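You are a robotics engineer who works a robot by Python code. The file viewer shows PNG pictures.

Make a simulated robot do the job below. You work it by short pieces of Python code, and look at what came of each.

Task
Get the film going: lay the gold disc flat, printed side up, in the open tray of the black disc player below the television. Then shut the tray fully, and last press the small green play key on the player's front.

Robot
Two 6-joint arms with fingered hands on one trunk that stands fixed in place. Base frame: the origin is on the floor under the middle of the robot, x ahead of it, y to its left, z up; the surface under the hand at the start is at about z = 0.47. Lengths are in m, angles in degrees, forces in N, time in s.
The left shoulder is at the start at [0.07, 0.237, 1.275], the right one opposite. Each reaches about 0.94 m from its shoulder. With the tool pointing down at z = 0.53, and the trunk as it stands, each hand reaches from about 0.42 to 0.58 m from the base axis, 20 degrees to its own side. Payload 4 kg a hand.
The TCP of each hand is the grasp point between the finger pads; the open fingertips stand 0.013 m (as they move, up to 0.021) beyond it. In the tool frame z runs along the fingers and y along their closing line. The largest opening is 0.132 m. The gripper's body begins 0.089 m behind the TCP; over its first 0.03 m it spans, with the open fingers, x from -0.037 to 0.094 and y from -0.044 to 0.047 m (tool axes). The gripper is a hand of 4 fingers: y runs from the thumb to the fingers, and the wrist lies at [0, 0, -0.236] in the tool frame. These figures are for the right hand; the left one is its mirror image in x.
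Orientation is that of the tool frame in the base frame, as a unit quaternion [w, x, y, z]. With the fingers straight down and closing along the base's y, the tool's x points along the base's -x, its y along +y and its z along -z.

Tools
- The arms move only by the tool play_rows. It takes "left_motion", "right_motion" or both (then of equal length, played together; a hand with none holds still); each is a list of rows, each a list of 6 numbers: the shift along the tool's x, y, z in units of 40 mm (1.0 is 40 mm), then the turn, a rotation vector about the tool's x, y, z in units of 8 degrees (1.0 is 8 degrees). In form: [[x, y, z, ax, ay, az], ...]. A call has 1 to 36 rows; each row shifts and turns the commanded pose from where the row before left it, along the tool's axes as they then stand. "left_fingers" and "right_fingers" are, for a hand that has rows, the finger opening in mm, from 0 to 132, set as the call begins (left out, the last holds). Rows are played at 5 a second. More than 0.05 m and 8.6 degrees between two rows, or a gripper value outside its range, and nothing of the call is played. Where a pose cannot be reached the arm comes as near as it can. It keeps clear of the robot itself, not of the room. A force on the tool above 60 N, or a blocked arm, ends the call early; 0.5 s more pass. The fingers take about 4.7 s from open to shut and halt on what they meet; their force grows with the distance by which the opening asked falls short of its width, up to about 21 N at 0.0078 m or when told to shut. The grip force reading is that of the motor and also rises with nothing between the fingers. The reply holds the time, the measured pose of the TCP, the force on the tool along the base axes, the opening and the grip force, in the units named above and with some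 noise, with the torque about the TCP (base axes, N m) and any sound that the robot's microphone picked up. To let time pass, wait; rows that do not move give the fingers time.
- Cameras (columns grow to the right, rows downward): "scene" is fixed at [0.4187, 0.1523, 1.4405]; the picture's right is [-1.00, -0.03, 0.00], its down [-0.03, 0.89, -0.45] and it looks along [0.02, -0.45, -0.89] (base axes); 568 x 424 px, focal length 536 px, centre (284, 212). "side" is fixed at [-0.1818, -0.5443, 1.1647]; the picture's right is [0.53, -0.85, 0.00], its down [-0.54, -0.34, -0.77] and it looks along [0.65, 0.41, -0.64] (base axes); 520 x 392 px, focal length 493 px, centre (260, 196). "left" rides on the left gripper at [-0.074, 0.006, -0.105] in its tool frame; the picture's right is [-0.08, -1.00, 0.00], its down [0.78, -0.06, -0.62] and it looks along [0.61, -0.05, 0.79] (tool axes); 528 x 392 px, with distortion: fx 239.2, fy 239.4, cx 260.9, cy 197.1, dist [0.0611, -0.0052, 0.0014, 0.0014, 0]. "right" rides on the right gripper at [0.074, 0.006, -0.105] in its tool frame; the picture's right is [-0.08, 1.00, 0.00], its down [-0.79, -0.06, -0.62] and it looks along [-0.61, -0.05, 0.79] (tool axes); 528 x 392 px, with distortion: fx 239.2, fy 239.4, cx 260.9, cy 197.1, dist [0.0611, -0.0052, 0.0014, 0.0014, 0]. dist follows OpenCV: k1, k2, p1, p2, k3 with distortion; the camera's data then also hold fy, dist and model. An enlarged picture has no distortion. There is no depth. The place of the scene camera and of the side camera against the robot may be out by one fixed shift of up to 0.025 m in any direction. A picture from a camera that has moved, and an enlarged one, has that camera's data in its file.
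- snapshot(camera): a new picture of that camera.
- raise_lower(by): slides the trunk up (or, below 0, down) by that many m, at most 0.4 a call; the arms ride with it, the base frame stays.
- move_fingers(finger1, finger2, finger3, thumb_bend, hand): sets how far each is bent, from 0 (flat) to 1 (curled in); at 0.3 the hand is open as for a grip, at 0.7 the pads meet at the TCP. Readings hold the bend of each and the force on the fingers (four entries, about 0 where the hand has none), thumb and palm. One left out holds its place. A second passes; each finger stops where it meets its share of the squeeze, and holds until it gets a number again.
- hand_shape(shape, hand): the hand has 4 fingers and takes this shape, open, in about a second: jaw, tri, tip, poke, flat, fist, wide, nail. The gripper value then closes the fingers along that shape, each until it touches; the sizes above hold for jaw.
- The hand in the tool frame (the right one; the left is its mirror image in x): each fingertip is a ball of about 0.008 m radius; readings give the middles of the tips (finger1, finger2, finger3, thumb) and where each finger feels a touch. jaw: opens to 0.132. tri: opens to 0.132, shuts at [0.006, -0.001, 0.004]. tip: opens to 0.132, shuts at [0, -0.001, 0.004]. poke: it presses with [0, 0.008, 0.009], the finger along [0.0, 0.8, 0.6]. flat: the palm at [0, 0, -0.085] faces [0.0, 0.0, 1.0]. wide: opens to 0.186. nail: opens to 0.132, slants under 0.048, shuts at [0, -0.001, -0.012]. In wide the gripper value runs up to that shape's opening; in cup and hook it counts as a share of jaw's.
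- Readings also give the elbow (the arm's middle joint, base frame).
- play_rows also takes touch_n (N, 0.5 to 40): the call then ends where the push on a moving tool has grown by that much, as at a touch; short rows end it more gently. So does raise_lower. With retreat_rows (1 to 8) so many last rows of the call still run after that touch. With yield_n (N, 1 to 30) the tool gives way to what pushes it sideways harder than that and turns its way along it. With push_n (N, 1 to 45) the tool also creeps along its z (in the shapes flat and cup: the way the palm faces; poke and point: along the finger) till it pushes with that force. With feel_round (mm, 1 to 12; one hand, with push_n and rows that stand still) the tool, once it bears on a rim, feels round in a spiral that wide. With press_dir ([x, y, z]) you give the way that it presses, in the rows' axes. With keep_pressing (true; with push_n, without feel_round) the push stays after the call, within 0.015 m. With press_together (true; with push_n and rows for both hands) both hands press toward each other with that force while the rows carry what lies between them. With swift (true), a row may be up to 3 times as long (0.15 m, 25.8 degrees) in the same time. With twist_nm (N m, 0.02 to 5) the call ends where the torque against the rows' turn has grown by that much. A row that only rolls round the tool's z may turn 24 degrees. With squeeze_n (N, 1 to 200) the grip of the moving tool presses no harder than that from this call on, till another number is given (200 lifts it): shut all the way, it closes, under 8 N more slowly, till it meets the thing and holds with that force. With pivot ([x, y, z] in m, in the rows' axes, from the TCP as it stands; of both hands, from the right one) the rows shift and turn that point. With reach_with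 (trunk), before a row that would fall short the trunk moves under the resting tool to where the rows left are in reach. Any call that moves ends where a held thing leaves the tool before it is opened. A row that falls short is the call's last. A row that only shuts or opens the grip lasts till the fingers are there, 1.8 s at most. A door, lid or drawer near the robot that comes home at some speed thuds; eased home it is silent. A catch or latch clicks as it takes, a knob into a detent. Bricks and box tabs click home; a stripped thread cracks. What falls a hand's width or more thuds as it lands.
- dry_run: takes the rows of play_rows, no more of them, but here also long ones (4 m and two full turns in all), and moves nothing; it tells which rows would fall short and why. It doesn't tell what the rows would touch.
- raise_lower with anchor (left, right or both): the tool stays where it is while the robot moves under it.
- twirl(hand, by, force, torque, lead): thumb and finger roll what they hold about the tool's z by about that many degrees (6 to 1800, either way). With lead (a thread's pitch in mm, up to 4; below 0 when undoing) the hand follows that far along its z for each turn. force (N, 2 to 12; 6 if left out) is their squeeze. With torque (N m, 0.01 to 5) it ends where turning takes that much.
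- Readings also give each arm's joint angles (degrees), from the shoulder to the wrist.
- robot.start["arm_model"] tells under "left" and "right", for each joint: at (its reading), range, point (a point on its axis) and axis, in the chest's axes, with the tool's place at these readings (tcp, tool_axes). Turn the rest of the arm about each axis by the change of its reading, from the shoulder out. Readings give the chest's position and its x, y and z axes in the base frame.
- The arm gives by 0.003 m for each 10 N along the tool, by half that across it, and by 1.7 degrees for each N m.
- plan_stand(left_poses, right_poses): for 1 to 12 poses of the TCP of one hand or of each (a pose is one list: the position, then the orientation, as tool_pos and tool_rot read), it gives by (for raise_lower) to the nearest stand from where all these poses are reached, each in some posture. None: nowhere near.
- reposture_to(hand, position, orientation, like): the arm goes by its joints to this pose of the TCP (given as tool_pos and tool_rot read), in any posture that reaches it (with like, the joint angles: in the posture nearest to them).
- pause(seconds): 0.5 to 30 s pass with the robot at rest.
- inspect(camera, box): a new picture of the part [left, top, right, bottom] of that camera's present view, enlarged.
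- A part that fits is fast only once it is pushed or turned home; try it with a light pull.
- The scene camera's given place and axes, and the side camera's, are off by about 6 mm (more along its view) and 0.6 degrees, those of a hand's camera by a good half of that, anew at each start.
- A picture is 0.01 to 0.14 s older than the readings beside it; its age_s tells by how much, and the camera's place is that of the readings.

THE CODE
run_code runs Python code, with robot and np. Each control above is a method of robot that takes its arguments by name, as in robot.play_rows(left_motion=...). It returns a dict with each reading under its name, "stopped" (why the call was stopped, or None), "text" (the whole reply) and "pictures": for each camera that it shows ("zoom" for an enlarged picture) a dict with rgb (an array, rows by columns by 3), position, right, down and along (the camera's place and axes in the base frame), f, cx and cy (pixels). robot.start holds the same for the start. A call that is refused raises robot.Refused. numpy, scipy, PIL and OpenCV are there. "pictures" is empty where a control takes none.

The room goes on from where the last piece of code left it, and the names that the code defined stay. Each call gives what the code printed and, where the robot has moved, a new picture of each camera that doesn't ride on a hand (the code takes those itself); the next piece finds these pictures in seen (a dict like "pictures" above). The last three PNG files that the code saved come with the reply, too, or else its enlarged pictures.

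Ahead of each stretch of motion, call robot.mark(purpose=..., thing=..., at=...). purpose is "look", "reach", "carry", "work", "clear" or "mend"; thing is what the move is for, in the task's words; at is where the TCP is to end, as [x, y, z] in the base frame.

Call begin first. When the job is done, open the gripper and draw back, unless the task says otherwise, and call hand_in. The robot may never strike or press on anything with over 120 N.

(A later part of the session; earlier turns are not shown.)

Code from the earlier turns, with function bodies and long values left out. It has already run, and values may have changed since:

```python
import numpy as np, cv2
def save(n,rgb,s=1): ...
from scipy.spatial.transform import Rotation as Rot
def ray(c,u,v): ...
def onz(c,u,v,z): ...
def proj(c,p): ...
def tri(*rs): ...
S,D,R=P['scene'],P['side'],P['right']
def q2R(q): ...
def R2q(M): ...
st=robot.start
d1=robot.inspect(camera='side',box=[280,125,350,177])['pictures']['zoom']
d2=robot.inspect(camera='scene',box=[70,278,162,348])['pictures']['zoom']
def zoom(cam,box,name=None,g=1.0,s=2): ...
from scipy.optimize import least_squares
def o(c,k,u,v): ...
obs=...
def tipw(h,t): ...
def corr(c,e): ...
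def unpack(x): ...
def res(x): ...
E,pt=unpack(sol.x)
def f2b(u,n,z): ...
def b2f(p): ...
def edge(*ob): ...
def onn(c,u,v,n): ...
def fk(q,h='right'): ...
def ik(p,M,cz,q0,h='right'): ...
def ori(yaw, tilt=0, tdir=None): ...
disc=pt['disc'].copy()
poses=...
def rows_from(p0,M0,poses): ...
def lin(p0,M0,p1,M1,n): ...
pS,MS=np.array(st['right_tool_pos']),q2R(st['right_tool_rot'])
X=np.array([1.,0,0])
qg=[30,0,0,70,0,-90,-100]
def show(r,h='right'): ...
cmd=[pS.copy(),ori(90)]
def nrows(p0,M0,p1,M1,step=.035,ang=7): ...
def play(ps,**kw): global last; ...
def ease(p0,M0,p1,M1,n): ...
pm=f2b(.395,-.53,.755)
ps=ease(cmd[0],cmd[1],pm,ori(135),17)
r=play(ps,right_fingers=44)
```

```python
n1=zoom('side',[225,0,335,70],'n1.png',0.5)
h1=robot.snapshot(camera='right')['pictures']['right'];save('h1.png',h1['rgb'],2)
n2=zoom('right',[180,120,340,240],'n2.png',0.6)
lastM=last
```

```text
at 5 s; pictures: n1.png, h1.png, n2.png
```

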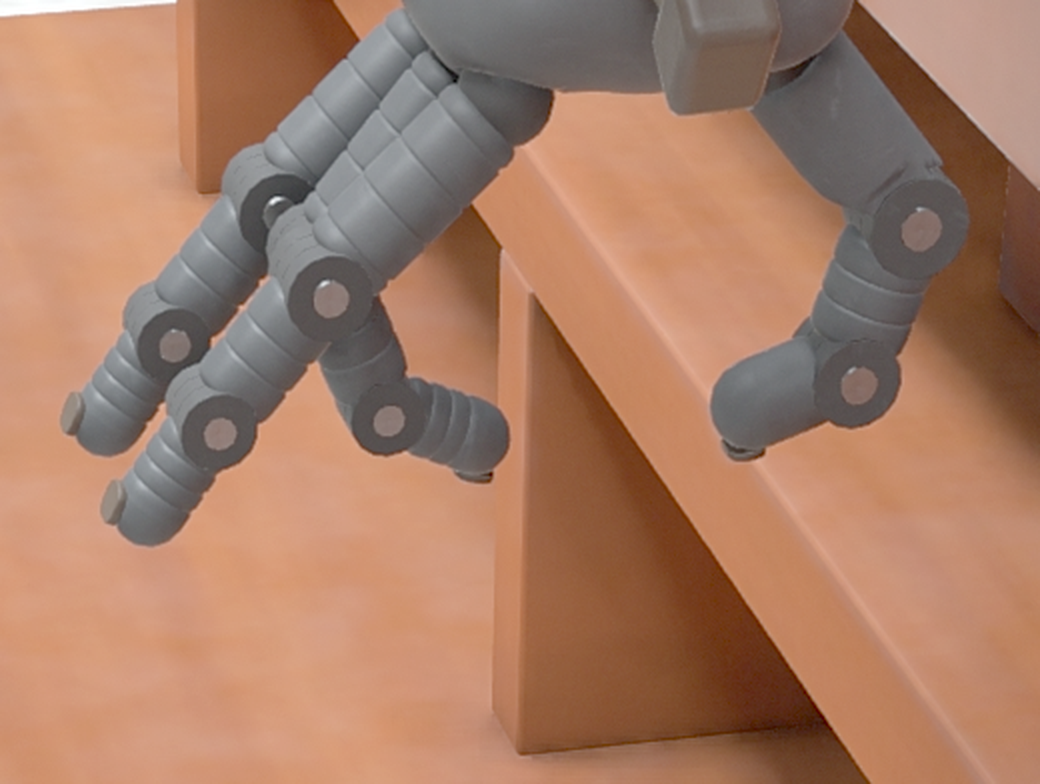

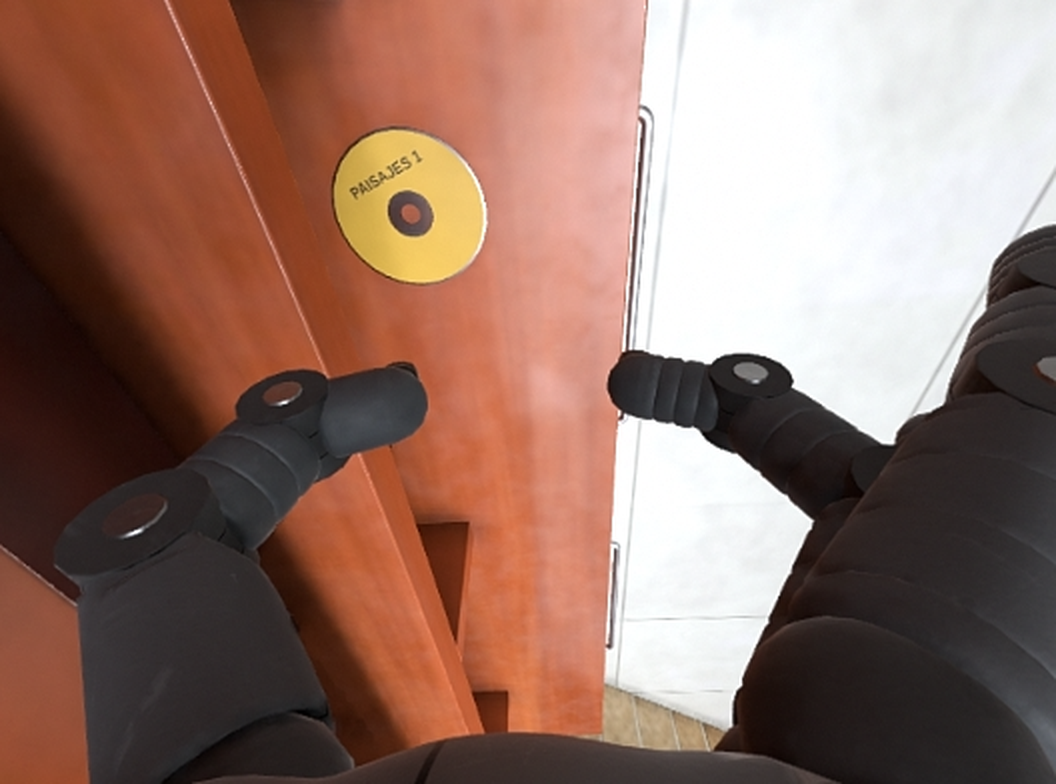

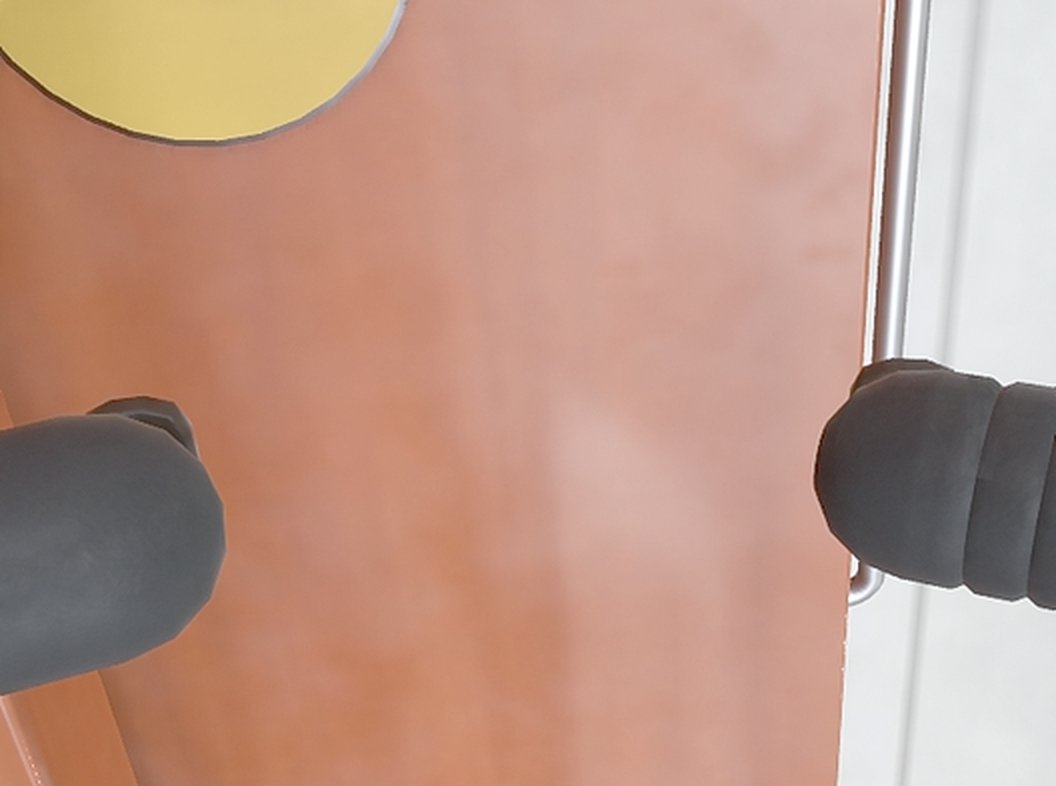

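```python
hA=zoom('right',[155,55,255,150])
print('disc from hand cam',b2f(onz(h1,410.5/2,213.5/2,.4716)))
r=robot.raise_lower(by=-0.245);show(r)
if r['stopped'] is None:
    r=robot.raise_lower(by=-0.155,anchor='right');show(r)
last=r
h2=robot.snapshot(camera='right')['pictures']['right'];save('h2.png',h2['rgb'],2)
```

```text
disc from hand cam [ 0.4379 -0.6229  0.4716]
stopped None t 8.4
pos [ 0.6534 -0.0951  0.5116] unz [ 0.3948 -0.5293  0.5116] rot [0.001, -0.383, 0.924, 0.0]
  right_wrist_force [0.2, 0.1, 0.2]
  right_wrist_torque [0.01, -0.02, -0.02]
  right_opening 0.0416
  right_grip_force 0.1
  right_shape nail
  right_bend [0.01, 0.61, 0.01, 0.42]
  right_finger forces [0.0, 0.0, 0.1, 0.0, 0.0, 0.0]
  right_fingertips [[0.0229, 0.1032, -0.0134], [-0.0007, 0.0291, -0.0112], [-0.0229, 0.1028, -0.0132], [-0.0001, -0.0321, -0.0126]]
  right_joint angles [39.8, -13.5, 0.0, 48.9, -10.2, -89.4, -126.2]
  right_elbow [0.3175, -0.1536, 0.7827]
  trunk travel left (down, up) [-0.512, 0.428]
  chest position [0.0001, -0.001, 1.0302]
stopped None t 11.2
pos [ 0.6555 -0.0953  0.5119] unz [ 0.3961 -0.5309  0.5119] rot [0.001, -0.383, 0.924, 0.0]
  right_wrist_force [0.3, 0.0, 0.3]
  right_wrist_torque [-0.03, -0.01, 0.02]
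  right_opening 0.0416
  right_grip_force 0.1
  right_shape nail
  right_bend [0.01, 0.61, 0.01, 0.42]
  right_finger forces [0.0, 0.0, 0.1, 0.0, 0.1, 0.1]
  right_fingertips [[0.0229, 0.1032, -0.0134], [-0.0007, 0.0291, -0.0112], [-0.0229, 0.1028, -0.0132], [-0.0001, -0.0321, -0.0126]]
  right_joint angles [43.3, -16.0, 0.0, 68.7, -12.4, -112.5, -128.8]
  right_elbow [0.3317, -0.14, 0.6471]
  trunk travel left (down, up) [-0.357, 0.583]
  chest position [-0.0006, -0.0008, 0.8749]
at 11 s; pictures: scene, side, h2.png
```

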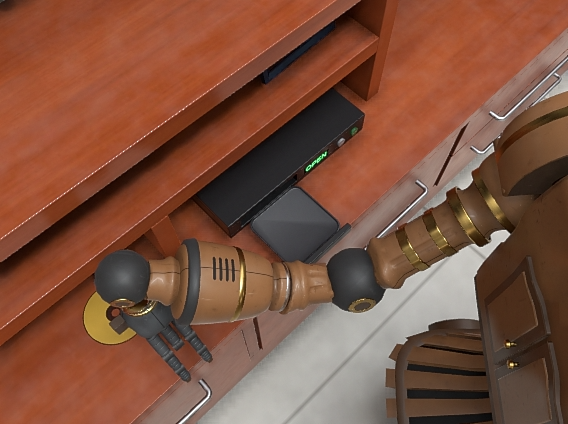

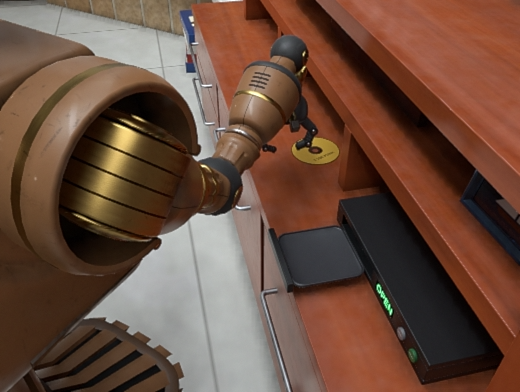

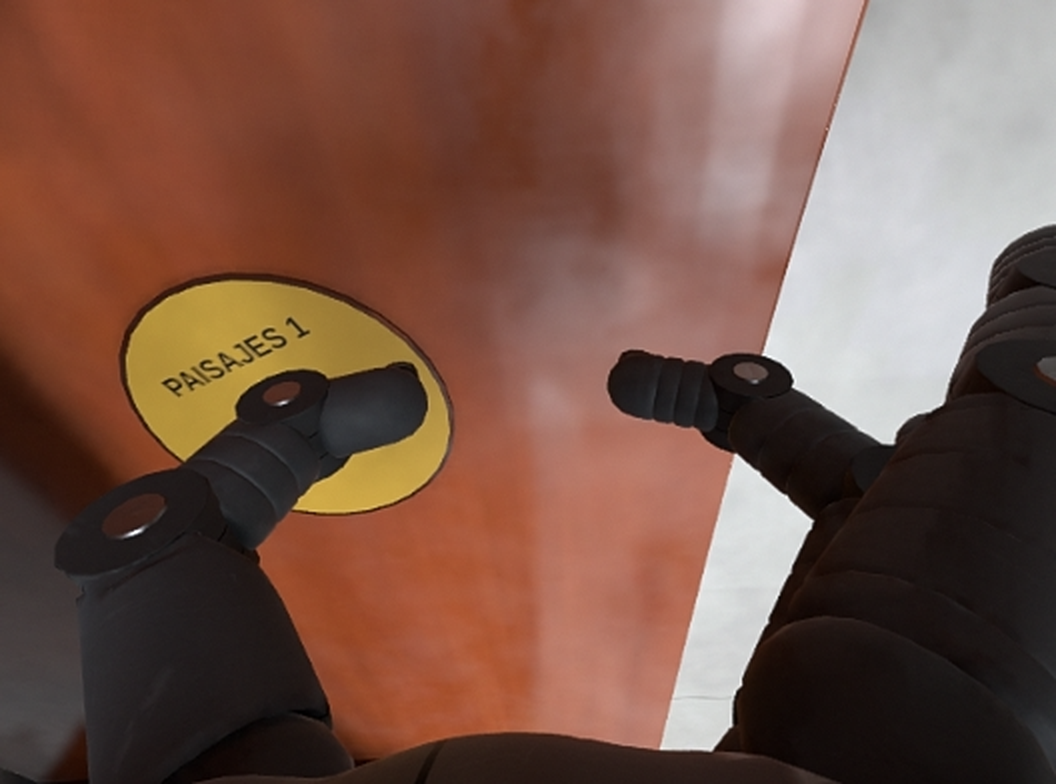

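```python
last2=last
hB=zoom('right',[50,120,240,270])
def yellow_edge(c):
    rgb=c['rgb'].astype(float);hsv=cv2.cvtColor(cv2.GaussianBlur(c['rgb'],(3,3),0),cv2.COLOR_RGB2HSV)
    m=((hsv[...,0]>17)&(hsv[...,0]<35)&(hsv[...,1]>100)&(hsv[...,2]>90)).astype(np.uint8)
    g=np.median(rgb[...,1][m>0]);m=(m&(rgb[...,1]>.62*g)).astype(np.uint8)
    cs,_=cv2.findContours(m,cv2.RETR_LIST,cv2.CHAIN_APPROX_NONE)
    return np.concatenate([k[:,0] for k in cs if len(k)>60]).astype(float)
def fit_disc(c,z,guess,raw=None,tol=(.008,.004,.002,.001),r0=.058):
    uv=yellow_edge(c);H,W=c['rgb'].shape[:2]
    uv=uv[(uv[:,0]>2)&(uv[:,1]>2)&(uv[:,0]<W-3)&(uv[:,1]<H-3)][::2]
    w=np.array([onz(c,a,b,z) for a,b in uv])[:,:2];x=np.r_[guess[:2],r0]
    for t in tol:
        k=np.abs(np.linalg.norm(w-x[:2],axis=1)-x[2])<t
        x=least_squares(lambda x:np.linalg.norm(w[k]-x[:2],axis=1)-x[2],x,loss='soft_l1',f_scale=.0005).x
    return x,uv[k]
edges=[]
for nm,c in[('hA',hA),('hB',hB),('d2',corr(d2,E['S'])),('d1',corr(d1,E['D']))]:
    x,uv=fit_disc(c,.4716,disc);print(nm,b2f([x[0],x[1],0]),x[2],len(uv));edges.append(uv[::max(1,len(uv)//24)])
def corrH(c,e,M): return corr(c,np.r_[M@e[:3],M@e[3:]])
M135=ori(135)
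def tw(r,t): return np.array(r['right_tool_pos'])+q2R(r['right_tool_rot'])@np.array(t)
# camera-to-tool offset as given
for c,r in[(h1,lastM),(h2,last2),(R,st)]: print(q2R(r['right_tool_rot']).T@(c['position']-np.array(r['right_tool_pos'])))
im=cv2.resize(np.clip((n2['rgb']/255.)**.6*255,0,255).astype(np.uint8),None,fx=2,fy=2,interpolation=cv2.INTER_CUBIC)
eH=np.r_[MS.T@E['R'][:3],MS.T@E['R'][3:]]
for c,col in[(n2,(0,255,255)),(corrH(n2,eH,M135),(0,255,0))]:
  for i,rad in[(1,.008),(3,.009)]:
    p=tw(lastM,lastM['right_fingertips'][i]);u,v=proj(c,p)*2;print(u,v)
    cv2.circle(im,(int(u),int(v)),int(2*c['f']*rad/((p-c['position'])@c['along'])),col,1)
save('o.png',im)
w1=zoom('side',[255,110,345,180],'w1.png',.6)
```

```text
hA [ 0.4385 -0.6234  0.    ] 0.058123556026329626 440
hB [ 0.4388 -0.6229  0.    ] 0.05880019639877925 438
d2 [ 0.4423 -0.6199  0.    ] 0.05775685120477368 532
d1 [ 0.4427 -0.6196  0.    ] 0.05777344236291157 401
[ 0.0742  0.0044 -0.1055]
[ 0.0768  0.0063 -0.105 ]
[ 0.0745  0.0056 -0.1066]
934.3534411115804 488.6247324298512
132.6290709067992 543.4944967281467
926.3380118932992 475.1713482247897
102.15902561378402 531.7172821256771
at 11 s; pictures: o.png, w1.png
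```

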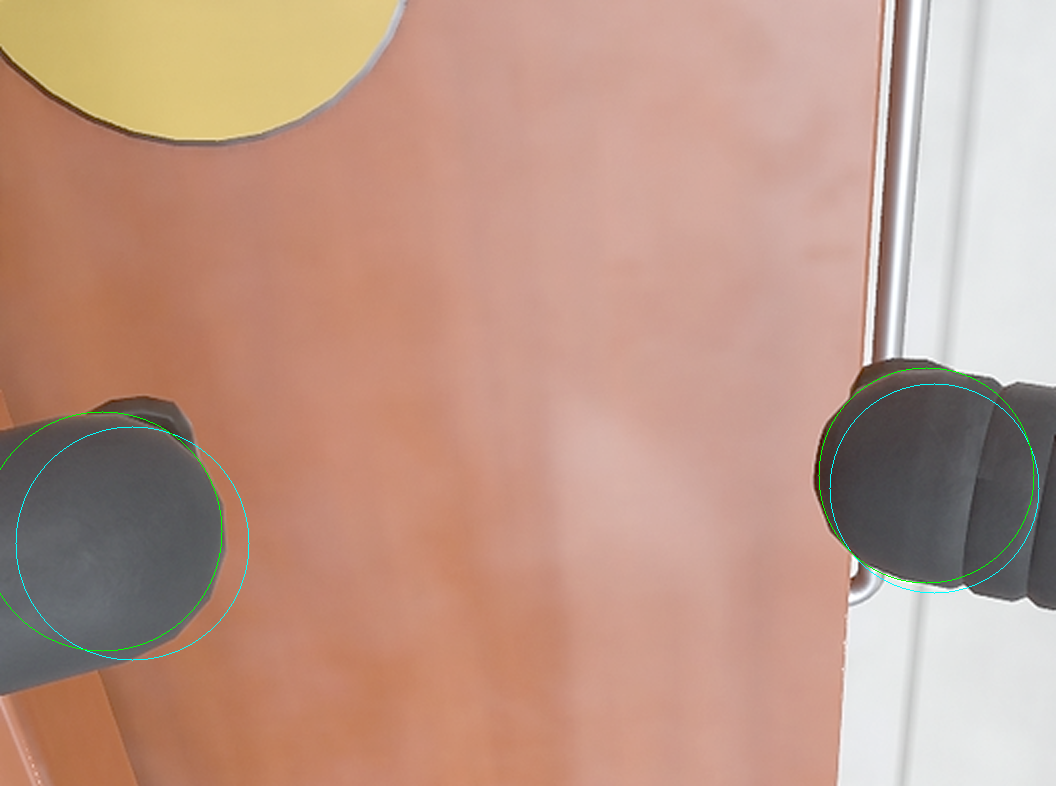

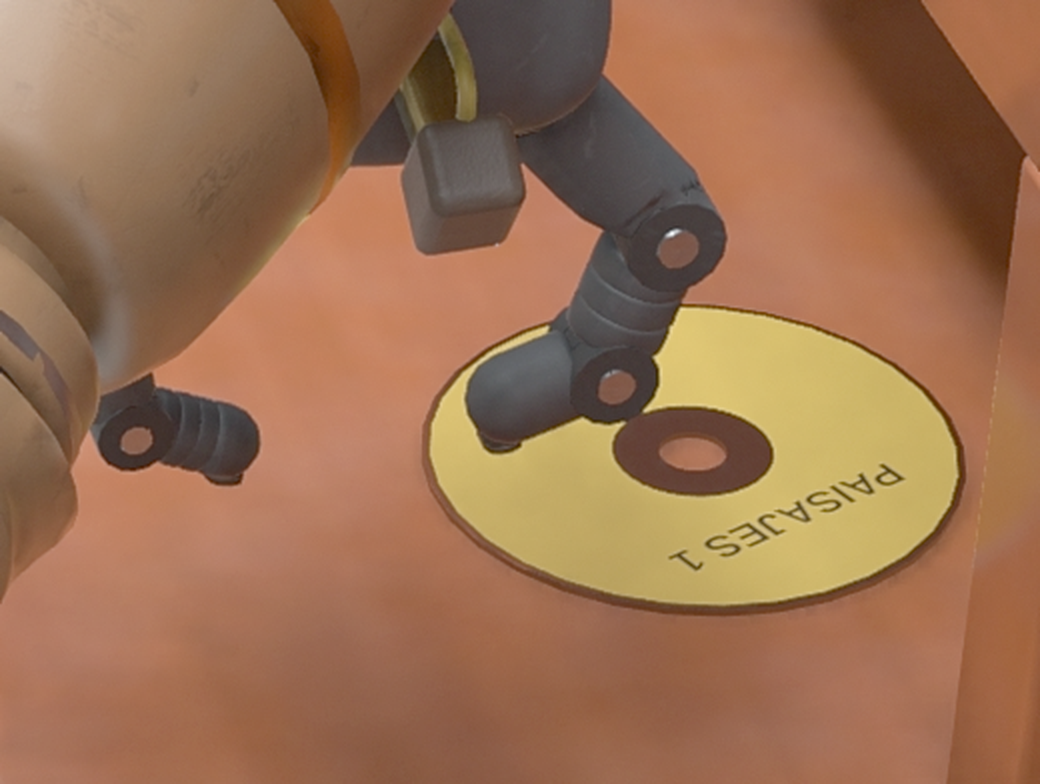

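```python
axT={k:MS.T@np.array(R[k]) for k in['right','down','along']}
def toolcam(c,e):
    c=dict(c);c['position']=np.array([.074,.006,-.105]);c.update(axT);return corr(c,e)
def worldcam(c,p,M,e=None):
    c=toolcam(c,eT if e is None else e);c['position']=p+M@c['position']
    for k in axT:c[k]=M@c[k]
    return c
def pose(r): return np.array(r['right_tool_pos']),q2R(r['right_tool_rot'])
def camM(c):
    A=np.c_[c['right'],c['down'],c['along']]@np.linalg.inv(np.c_[axT['right'],axT['down'],axT['along']]);return Rot.from_matrix(A).as_matrix()
def res2(x):
    e=x[:6];dc=x[6:9];r=[]
    c=toolcam(n2,e)
    r+=list((proj(c,lastM['right_fingertips'][1])*2-[921,474])/3)+list((proj(c,lastM['right_fingertips'][3])*2-[102,538])/4)
    for c,rr,uv,dp in[(hA,lastM,edges[0],x[9:12]),(hB,last2,edges[1],x[12:15])]:
        cw=worldcam(c,pose(rr)[0]+dp,camM(c),e)
        r+=[(np.linalg.norm((onz(cw,a,b,dc[2])-dc)[:2])-.0579)/.0004 for a,b in uv]+list(dp/.0007)
    for n in['TL','TR','BR','PLAY','PR','PRi']:
        for c,k,u,v in obs[n]:
            if k=='R': r+=list((proj(worldcam(c,pS,MS,e),pt[n])-[u,v])/c['f']/.006)
    r+=list(e/np.r_[[.0025]*3,[.004]*3])+list((dc-disc)/[.003,.003,.0015])
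    return np.array(r)
s=least_squares(res2,np.r_[eH,disc,np.zeros(6)],x_scale=.002);eT=s.x[:6];discH=s.x[6:9]
print(s.cost,eT,eH,b2f(discH),s.x[9:])
x,_=fit_disc(worldcam(hB,pose(last2)[0],camM(hB)),discH[2],disc);print(b2f([x[0],x[1],0]),x[2])
w1c=corr(w1,E['D'])
for i in[1,3]: print(proj(w1c,tw(last2,last2['right_fingertips'][i]))*2)
print(proj(w1c,discH)*2,proj(w1c,disc)*2)
```

```text
7.05210387590163 [-0.0022 -0.0002  0.0009 -0.0022 -0.0022  0.0013] [-0.0027  0.0012  0.0021  0.0003 -0.0018  0.0001] [ 0.4415 -0.6211  0.4723] [ 0.0006  0.0002  0.0004 -0.0006 -0.0001 -0.0006]
[ 0.4425 -0.6218  0.    ] 0.05810981894723403
[227.1148 437.4072]
[515.1873 395.37  ]
[699.8194 449.0462] [692.878  450.7344]
at 11 s; pictures: none, as the robot has not moved
```

```python
cmd[0]=pose(last)[0].copy();cmd[1]=M135.copy()
r=play(ease(cmd[0],cmd[1],f2b(.439,-.579,.489),M135,6),right_fingers=52);show(r)
h3=zoom('right',[110,90,390,290],'h3.png',.6)
x,_=fit_disc(worldcam(h3,pose(last)[0],camM(h3)),discH[2],disc);print(b2f([x[0],x[1],0]),x[2])
w2=zoom('side',[265,110,355,180],'w2.png',.6)
```

```text
stopped None t 12.7
pos [ 0.7182 -0.099   0.4878] unz [ 0.4378 -0.5778  0.4878] rot [0.0, -0.383, 0.924, 0.001]
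  right_wrist_force [0.3, -0.6, 0.4]
  right_wrist_torque [0.03, -0.02, -0.01]
  right_opening 0.0513
  right_grip_force 0.0
  right_shape nail
  right_bend [0.01, 0.57, 0.01, 0.42]
  right_finger forces [0.1, 0.0, 0.0, 0.0, 0.0, 0.1]
  right_fingertips [[0.0229, 0.1032, -0.0134], [-0.0004, 0.0342, -0.007], [-0.0229, 0.1028, -0.0132], [0.0003, -0.0351, -0.0096]]
  right_joint angles [57.1, -12.3, 0.0, 40.0, -6.7, -97.7, -125.5]
  right_elbow [0.3787, -0.1599, 0.7122]
  right joints allow a turn about the tool's z of [290.0, -40.0]
  trunk travel left (down, up) [-0.357, 0.583]
  chest position [-0.0006, -0.0008, 0.8751]
[ 0.4405 -0.6204  0.    ] 0.05767095019899863
at 13 s; pictures: scene, side, h3.png, w2.png
```

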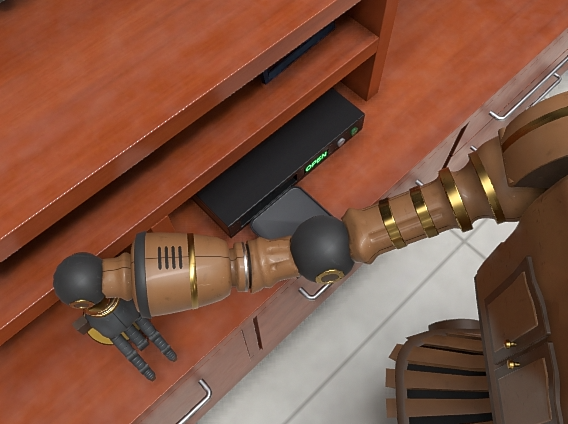

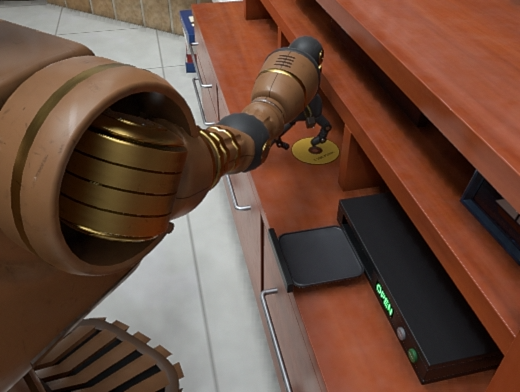

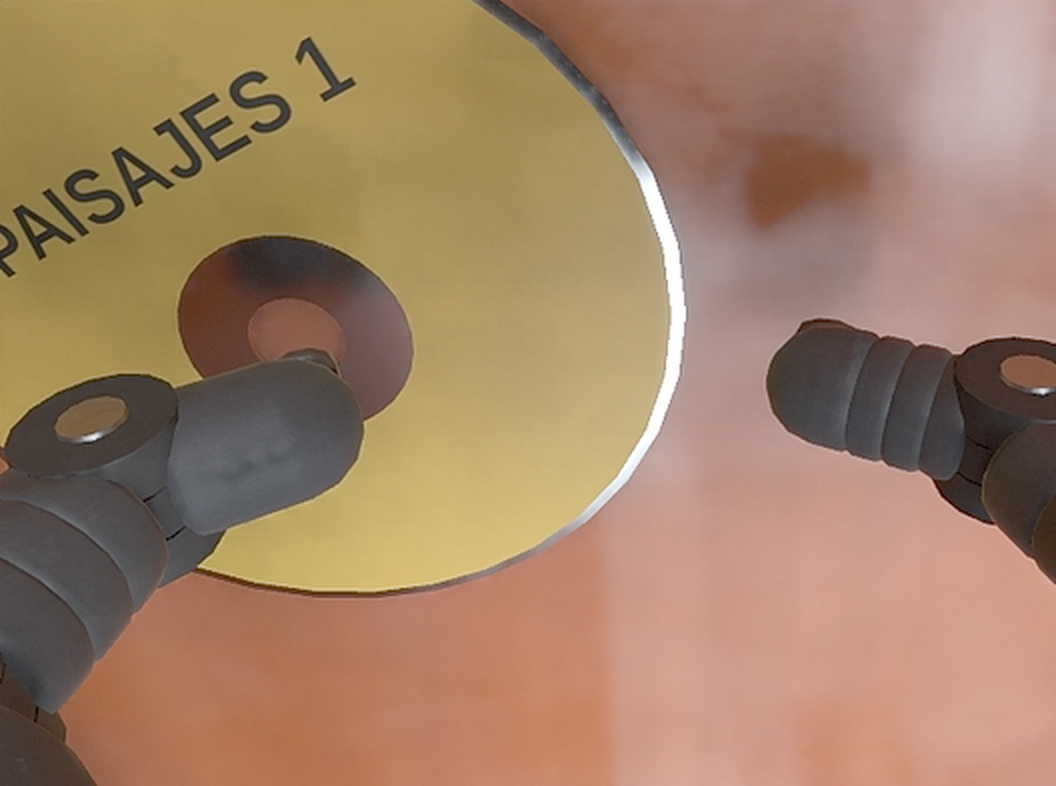

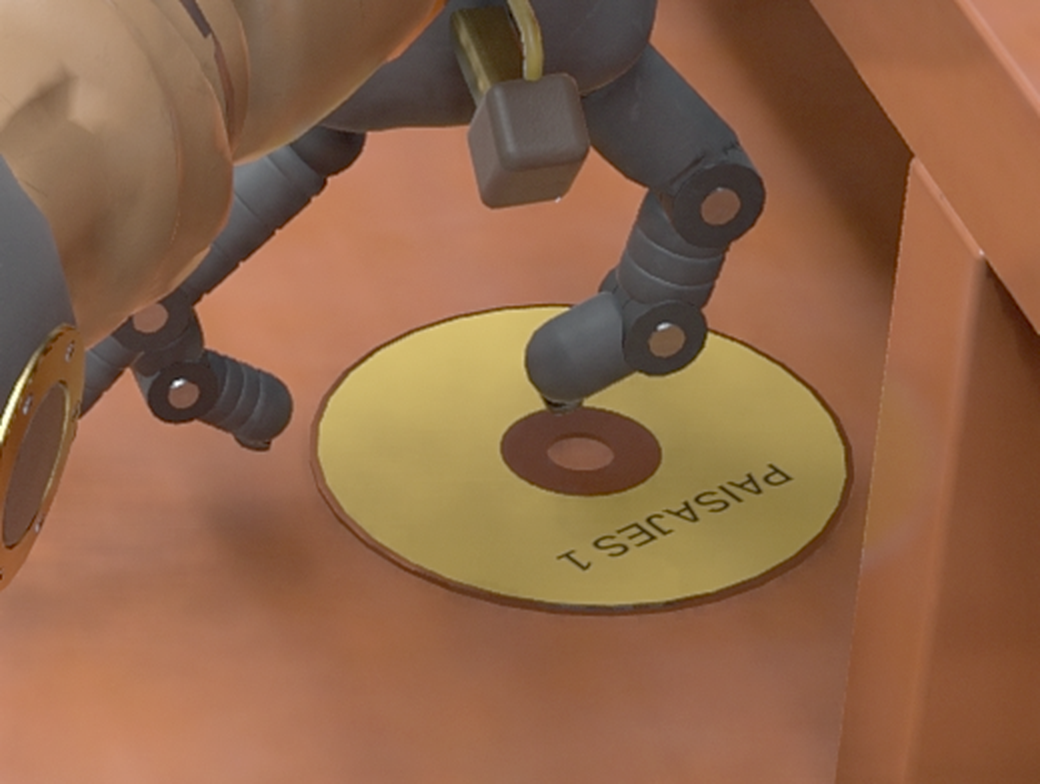

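```python
Mg=ori(135,-0.5)
p0=cmd[0].copy()
r=play([(p0+f2b(.0016,-.003,-.007),M135),(p0+f2b(.0032,-.008,-.013),Mg)]);show(r)
def look(n='a'):
    global hh,ww
    hh=zoom('right',[110,90,390,290],'h3.png',.6)
    ww=zoom('side',[275,120,345,175],'w2.png',.6)
look()
x,_=fit_disc(worldcam(hh,pose(last)[0],camM(hh)),.4718,disc);print(b2f([x[0],x[1],0]),x[2])
for i in[1,3]: print(b2f(tw(last,last['right_fingertips'][i])))
```

```text
stopped None t 13.4
pos [ 0.7252 -0.1026  0.4761] unz [ 0.4402 -0.5853  0.4761] rot [-0.003, -0.382, 0.924, 0.005]
  right_wrist_force [0.8, 0.2, 0.4]
  right_wrist_torque [0.05, 0.03, 0.02]
  right_opening 0.0513
  right_grip_force 0.1
  right_shape nail
  right_bend [0.01, 0.57, 0.01, 0.42]
  right_finger forces [0.1, 0.0, 0.0, 0.0, 0.0, 0.1]
  right_fingertips [[0.0229, 0.1032, -0.0134], [-0.0004, 0.0342, -0.007], [-0.0229, 0.1028, -0.0132], [0.0003, -0.0351, -0.0096]]
  right_joint angles [60.4, -11.3, 0.0, 31.6, -5.1, -92.9, -125.3]
  right_elbow [0.39, -0.1685, 0.7309]
  right joints allow a turn about the tool's z of [290.0, -40.0]
  trunk travel left (down, up) [-0.357, 0.583]
  chest position [-0.0006, -0.0008, 0.8751]
[ 0.4415 -0.6196  0.    ] 0.05871578466799257
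[ 0.4407 -0.5512  0.4835]
[ 0.4399 -0.6206  0.4853]
at 13 s; pictures: scene, side, h3.png, w2.png
```

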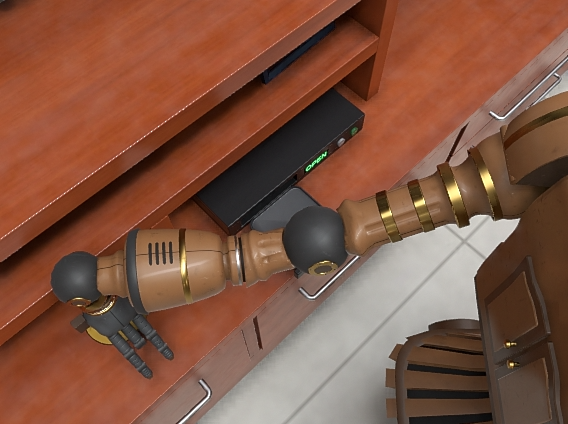

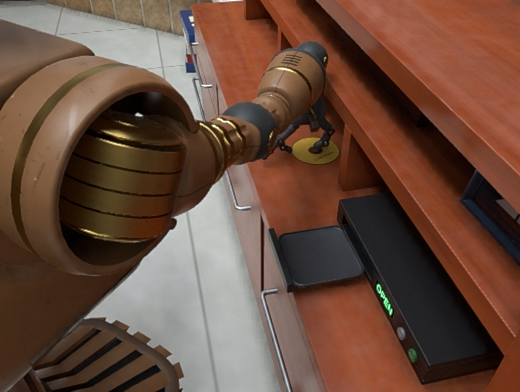

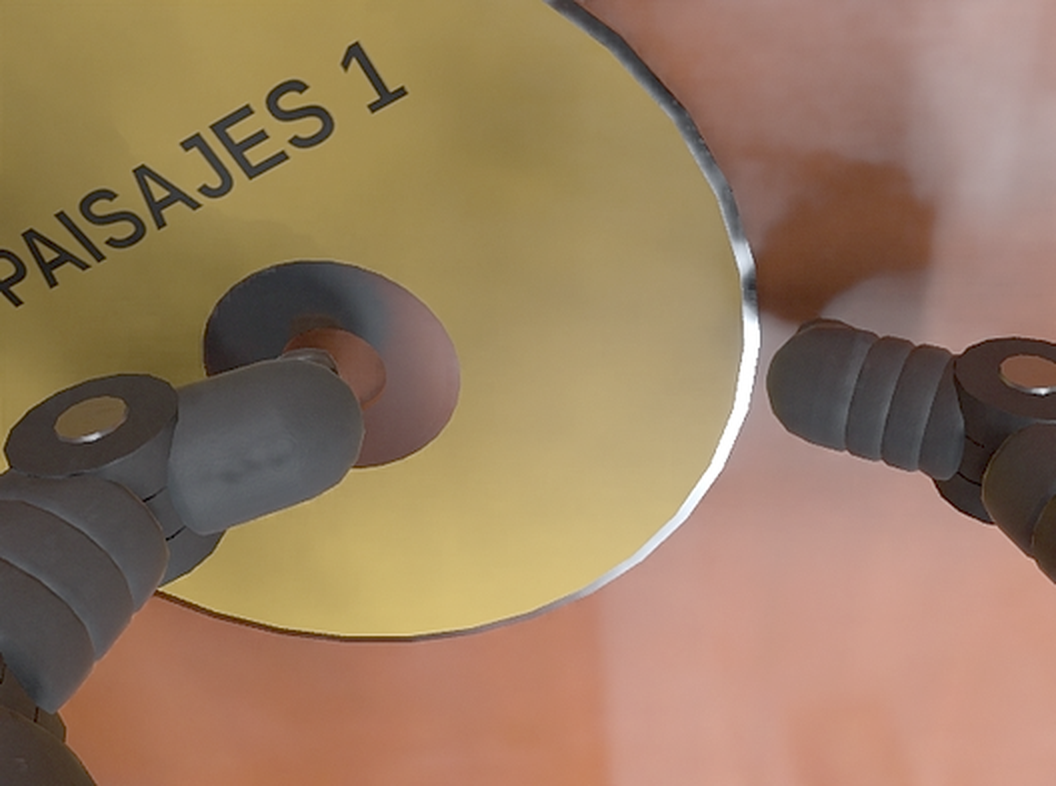

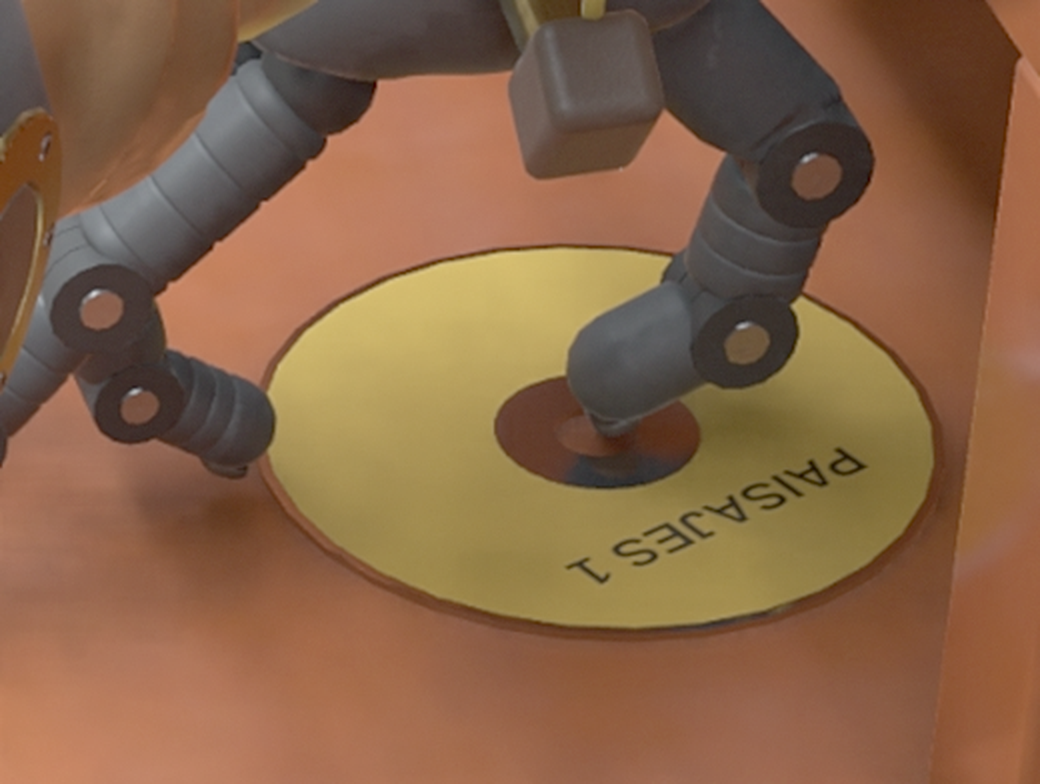

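```python
p1=cmd[0]+f2b(.0005,.0012,-.001)
r=play([(p1,Mg)]*6,push_n=3);show(r);print(r['text'][-400:])
look()
def disc_tool(c):
    # disc centre in the tool frame, its plane taken level, height from its known radius
    M=camM(c);cw=worldcam(c,np.zeros(3),M);z=-.001;g=M@np.array([0,-.034,0])
    for _ in range(2):
        x,uv=fit_disc(cw,z,g);z=cw['position'][2]+(z-cw['position'][2])*.0579/x[2];g=x
    return M.T@np.array([x[0],x[1],z])
print(disc_tool(hh))
```

```text
stopped None t 15.1
pos [ 0.7262 -0.1038  0.4697] unz [ 0.4401 -0.5869  0.4697] rot [-0.002, -0.382, 0.924, 0.004]
  right_wrist_force [-1.5, -0.7, 4.7]
  right_mean force [0.0, 0.17, 1.49]
  right_wrist_torque [-0.04, -0.05, -0.02]
  right_opening 0.051
  right_grip_force 0.2
  right_shape nail
  right_bend [0.01, 0.57, 0.01, 0.42]
  right_finger forces [0.1, 1.5, 0.0, 0.0, 3.0, 0.1]
  right_fingertips [[0.0229, 0.1032, -0.0134], [-0.0004, 0.0342, -0.007], [-0.0229, 0.1028, -0.0132], [-0.0002, -0.0359, -0.0101]]
  right_touch [None, [-0.0003, 0.0302, -0.0001], None, [0.0, -0.0353, -0.001]]
  right_joint angles [60.6, -11.4, 0.0, 30.2, -5.2, -91.6, -125.2]
  right_elbow [0.3911, -0.165, 0.7252]
  right joints allow a turn about the tool's z of [290.0, -40.0]
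  trunk travel left (down, up) [-0.357, 0.583]
  chest position [-0.0006, 0.0005, 0.8746]
 [-, [-0.0003, 0.0302, -0.0001], -, [0.0, -0.0353, -0.001]]
right_joint angles: [60.6, -11.4, 0.0, 30.2, -5.2, -91.6, -125.2]
right_elbow: [0.3911, -0.165, 0.7252]
right joints allow a turn about the tool's z of: [290.0, -40.0]
trunk travel left (down, up): [-0.357, 0.583]
chest position: [-0.0006, 0.0005, 0.8746]
chest axes: [[1.0, 0.0002, 0.0004], [-0.0002, 1.0, -0.0001], [-0.0004, 0.0001, 1.0]]
[ 0.0005 -0.0348 -0.0029]
at 15 s; pictures: scene, side, h3.png, w2.png
```

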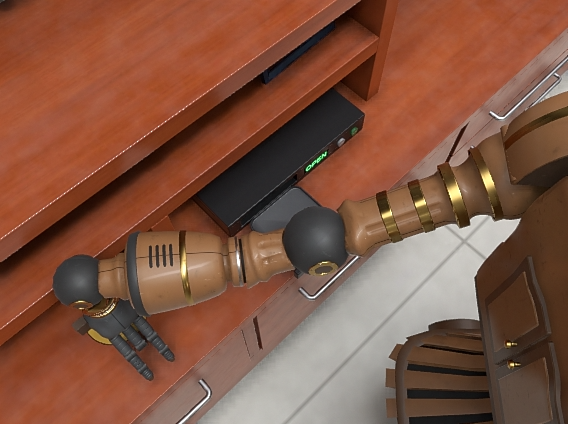

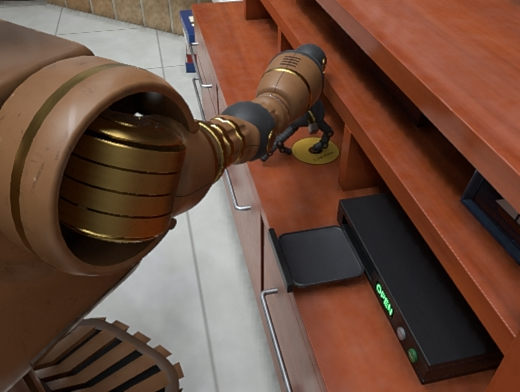

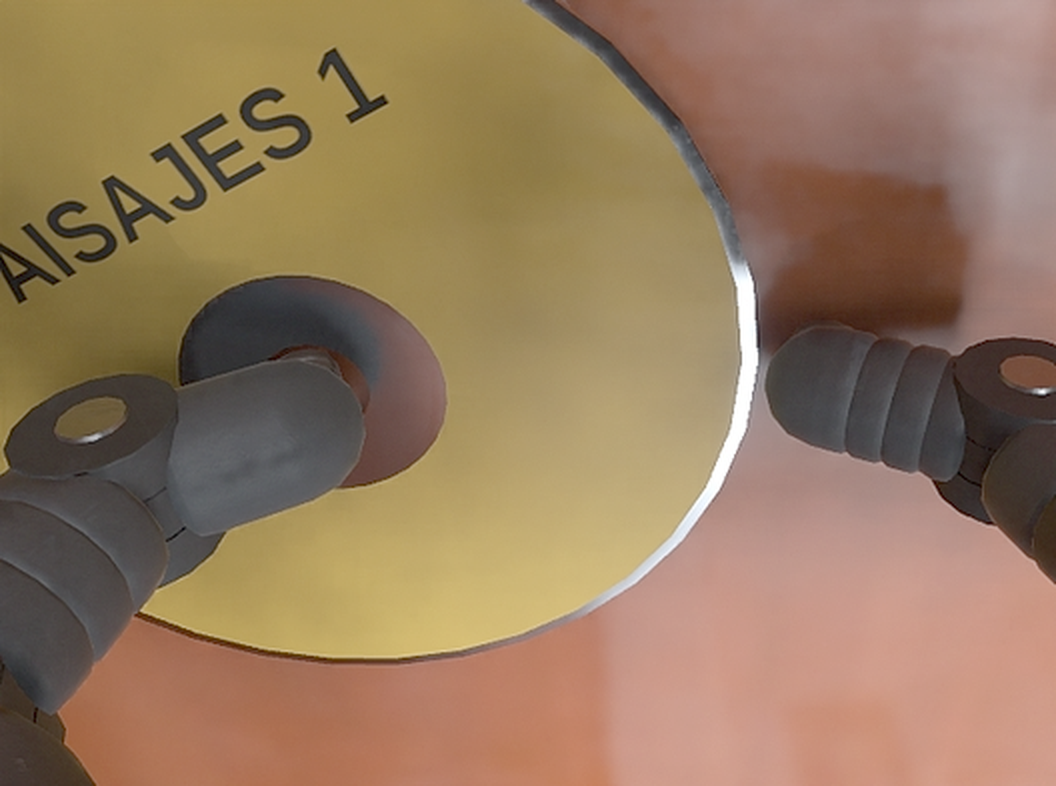

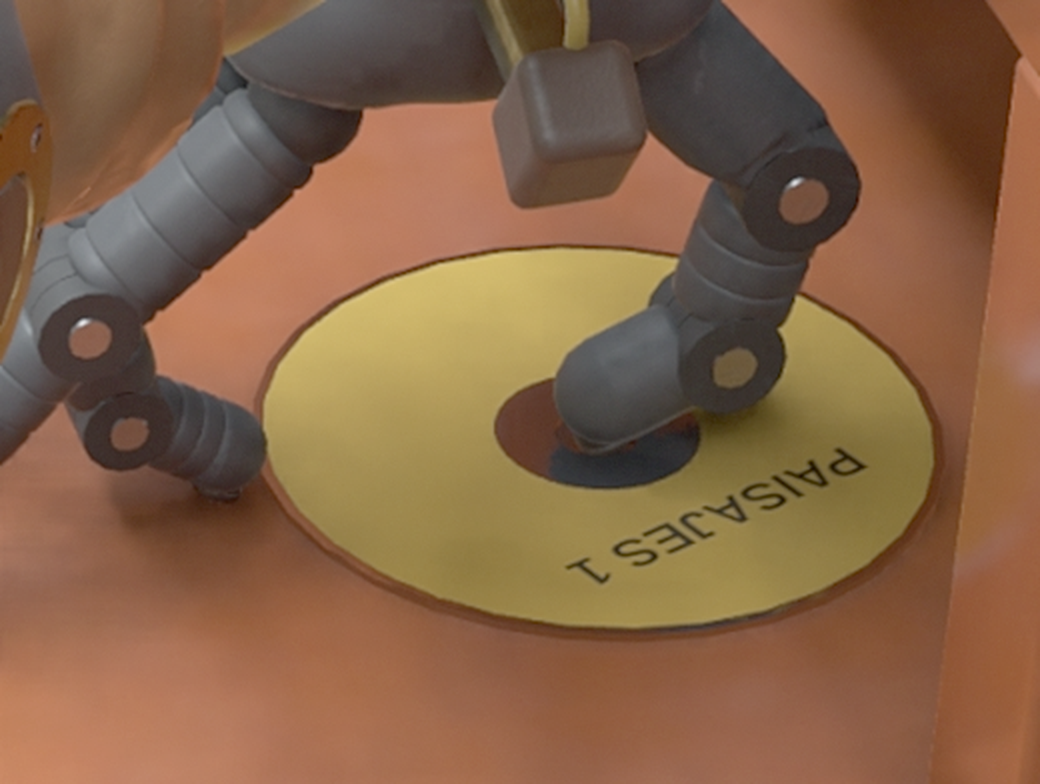

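```python
last=robot.play_rows(right_motion=[[0,0,.025,0,0,0]]*2+[[0]*6]*5,right_fingers=48,squeeze_n=5,push_n=3);show(last)
look();print(disc_tool(hh))
```

```text
stopped None t 16.7
pos [ 0.7262 -0.1022  0.4703] unz [ 0.4412 -0.5858  0.4703] rot [-0.004, -0.383, 0.924, 0.008]
  right_wrist_force [-1.5, 0.7, 2.9]
  right_mean force [-0.42, 0.67, 3.77]
  right_wrist_torque [0.18, 0.17, 0.03]
  right_opening 0.0506
  right_grip_force 5.1
  right_shape nail
  right_bend [0.09, 0.59, 0.09, 0.42]
  right_finger forces [1.7, 3.0, 1.6, 0.0, 6.6, 0.0]
  right_fingertips [[0.0232, 0.0941, -0.0053], [-0.0002, 0.0305, -0.0091], [-0.0231, 0.0938, -0.0048], [-0.0002, -0.0349, -0.0112]]
  right_touch [[0.0238, 0.0943, 0.0021], [-0.0008, 0.0285, -0.0012], [-0.0221, 0.0939, 0.002], [0.0005, -0.0312, -0.0017]]
  right_joint angles [60.8, -11.3, 0.0, 29.8, -4.7, -91.7, -125.2]
  right_elbow [0.3906, -0.1656, 0.733]
  right joints allow a turn about the tool's z of [290.0, -40.0]
  trunk travel left (down, up) [-0.357, 0.583]
  chest position [-0.0003, 0.0005, 0.8745]
[ 0.0004 -0.0331 -0.0033]
at 17 s; pictures: scene, side, h3.png, w2.png
```

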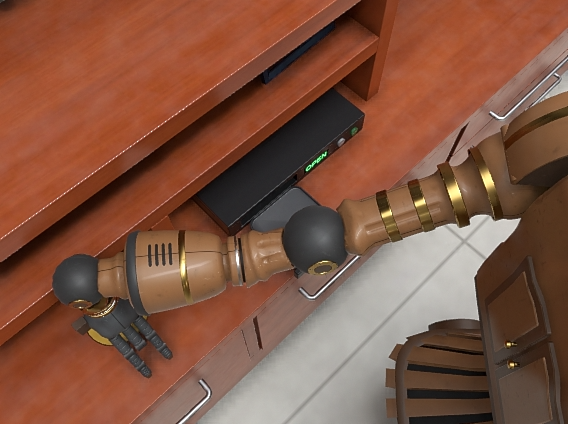

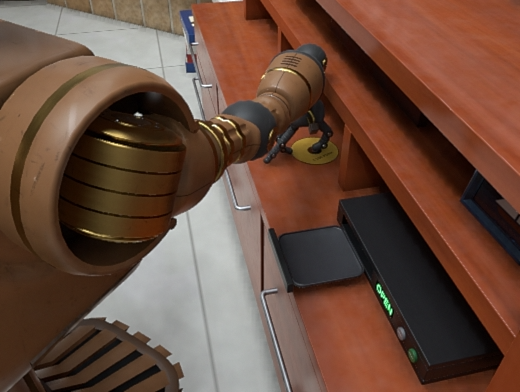

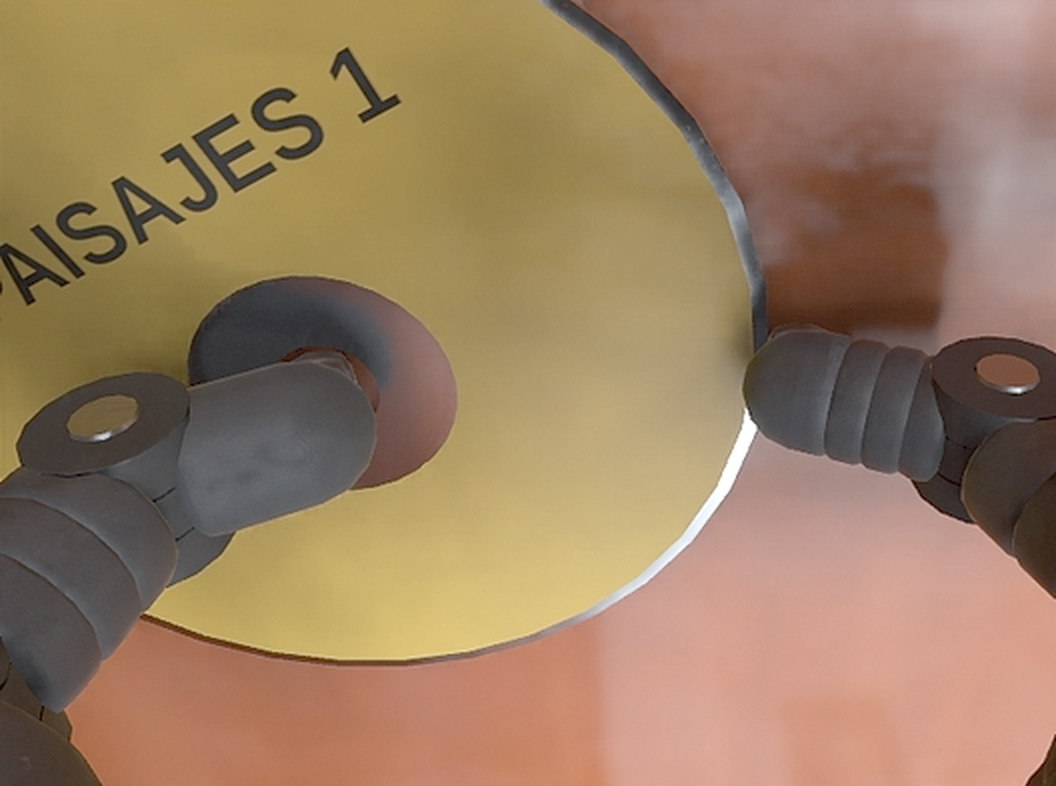

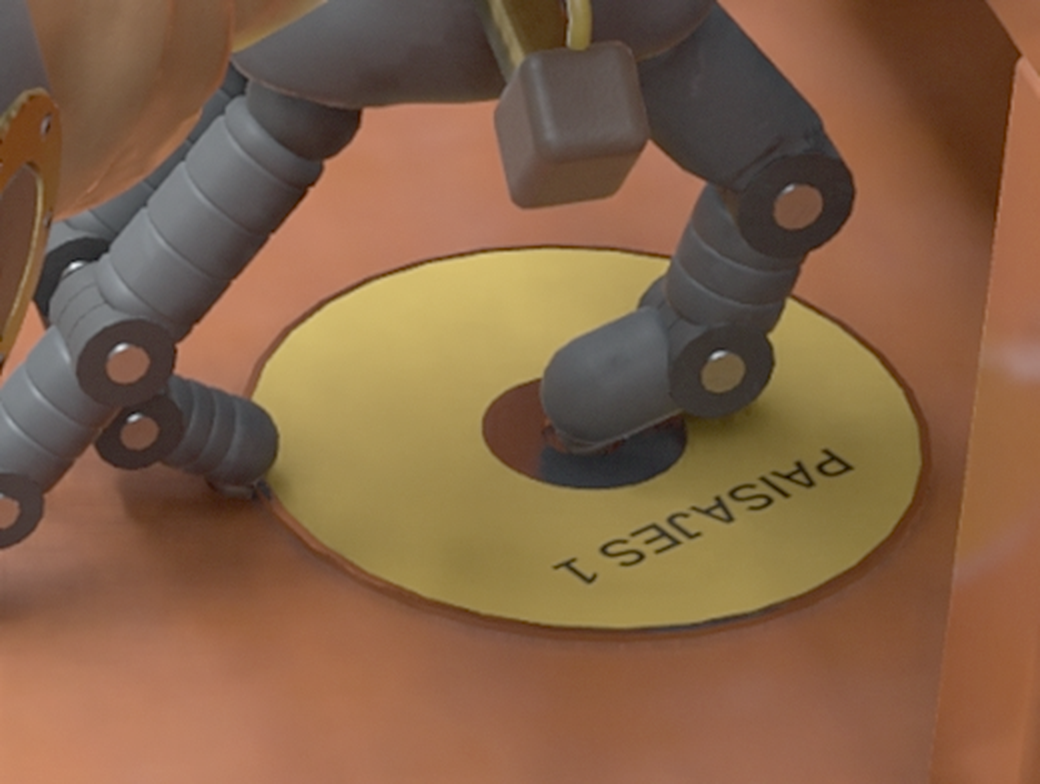

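```python
last=robot.move_fingers(finger1=0.0,finger3=0.0,hand='right');show(last)
look();print(disc_tool(hh))
g1=zoom('right',[280,155,350,210],'g1.png',.5)
```

```text
stopped None t 17.6
pos [ 0.726  -0.1014  0.4697] unz [ 0.4417 -0.5851  0.4697] rot [-0.003, -0.382, 0.924, 0.004]
  right_wrist_force [-1.4, 1.2, 3.0]
  right_mean force [-0.53, 0.71, 3.07]
  right_wrist_torque [0.0, -0.04, 0.01]
  right_opening 0.1193
  right_grip_force 4.6
  right_shape fingers
  right_bend [0.05, 0.59, 0.05, 0.42]
  right_finger forces [0.1, 3.2, 0.0, 0.1, 5.9, 0.0]
  right_fingertips [[0.0234, 0.0989, -0.008], [-0.0002, 0.0305, -0.0091], [-0.0222, 0.098, -0.0083], [-0.0002, -0.0349, -0.0112]]
  right_touch [None, [0.0001, 0.0275, -0.0011], None, [-0.0006, -0.0309, -0.0024]]
  right_joint angles [60.5, -11.4, 0.0, 30.4, -5.2, -91.6, -125.1]
  right_elbow [0.3905, -0.1668, 0.7284]
  trunk travel left (down, up) [-0.357, 0.583]
  chest position [-0.0003, 0.0005, 0.8745]
[ 0.0007 -0.0334 -0.0033]
at 18 s; pictures: scene, side, h3.png, w2.png, g1.png
```

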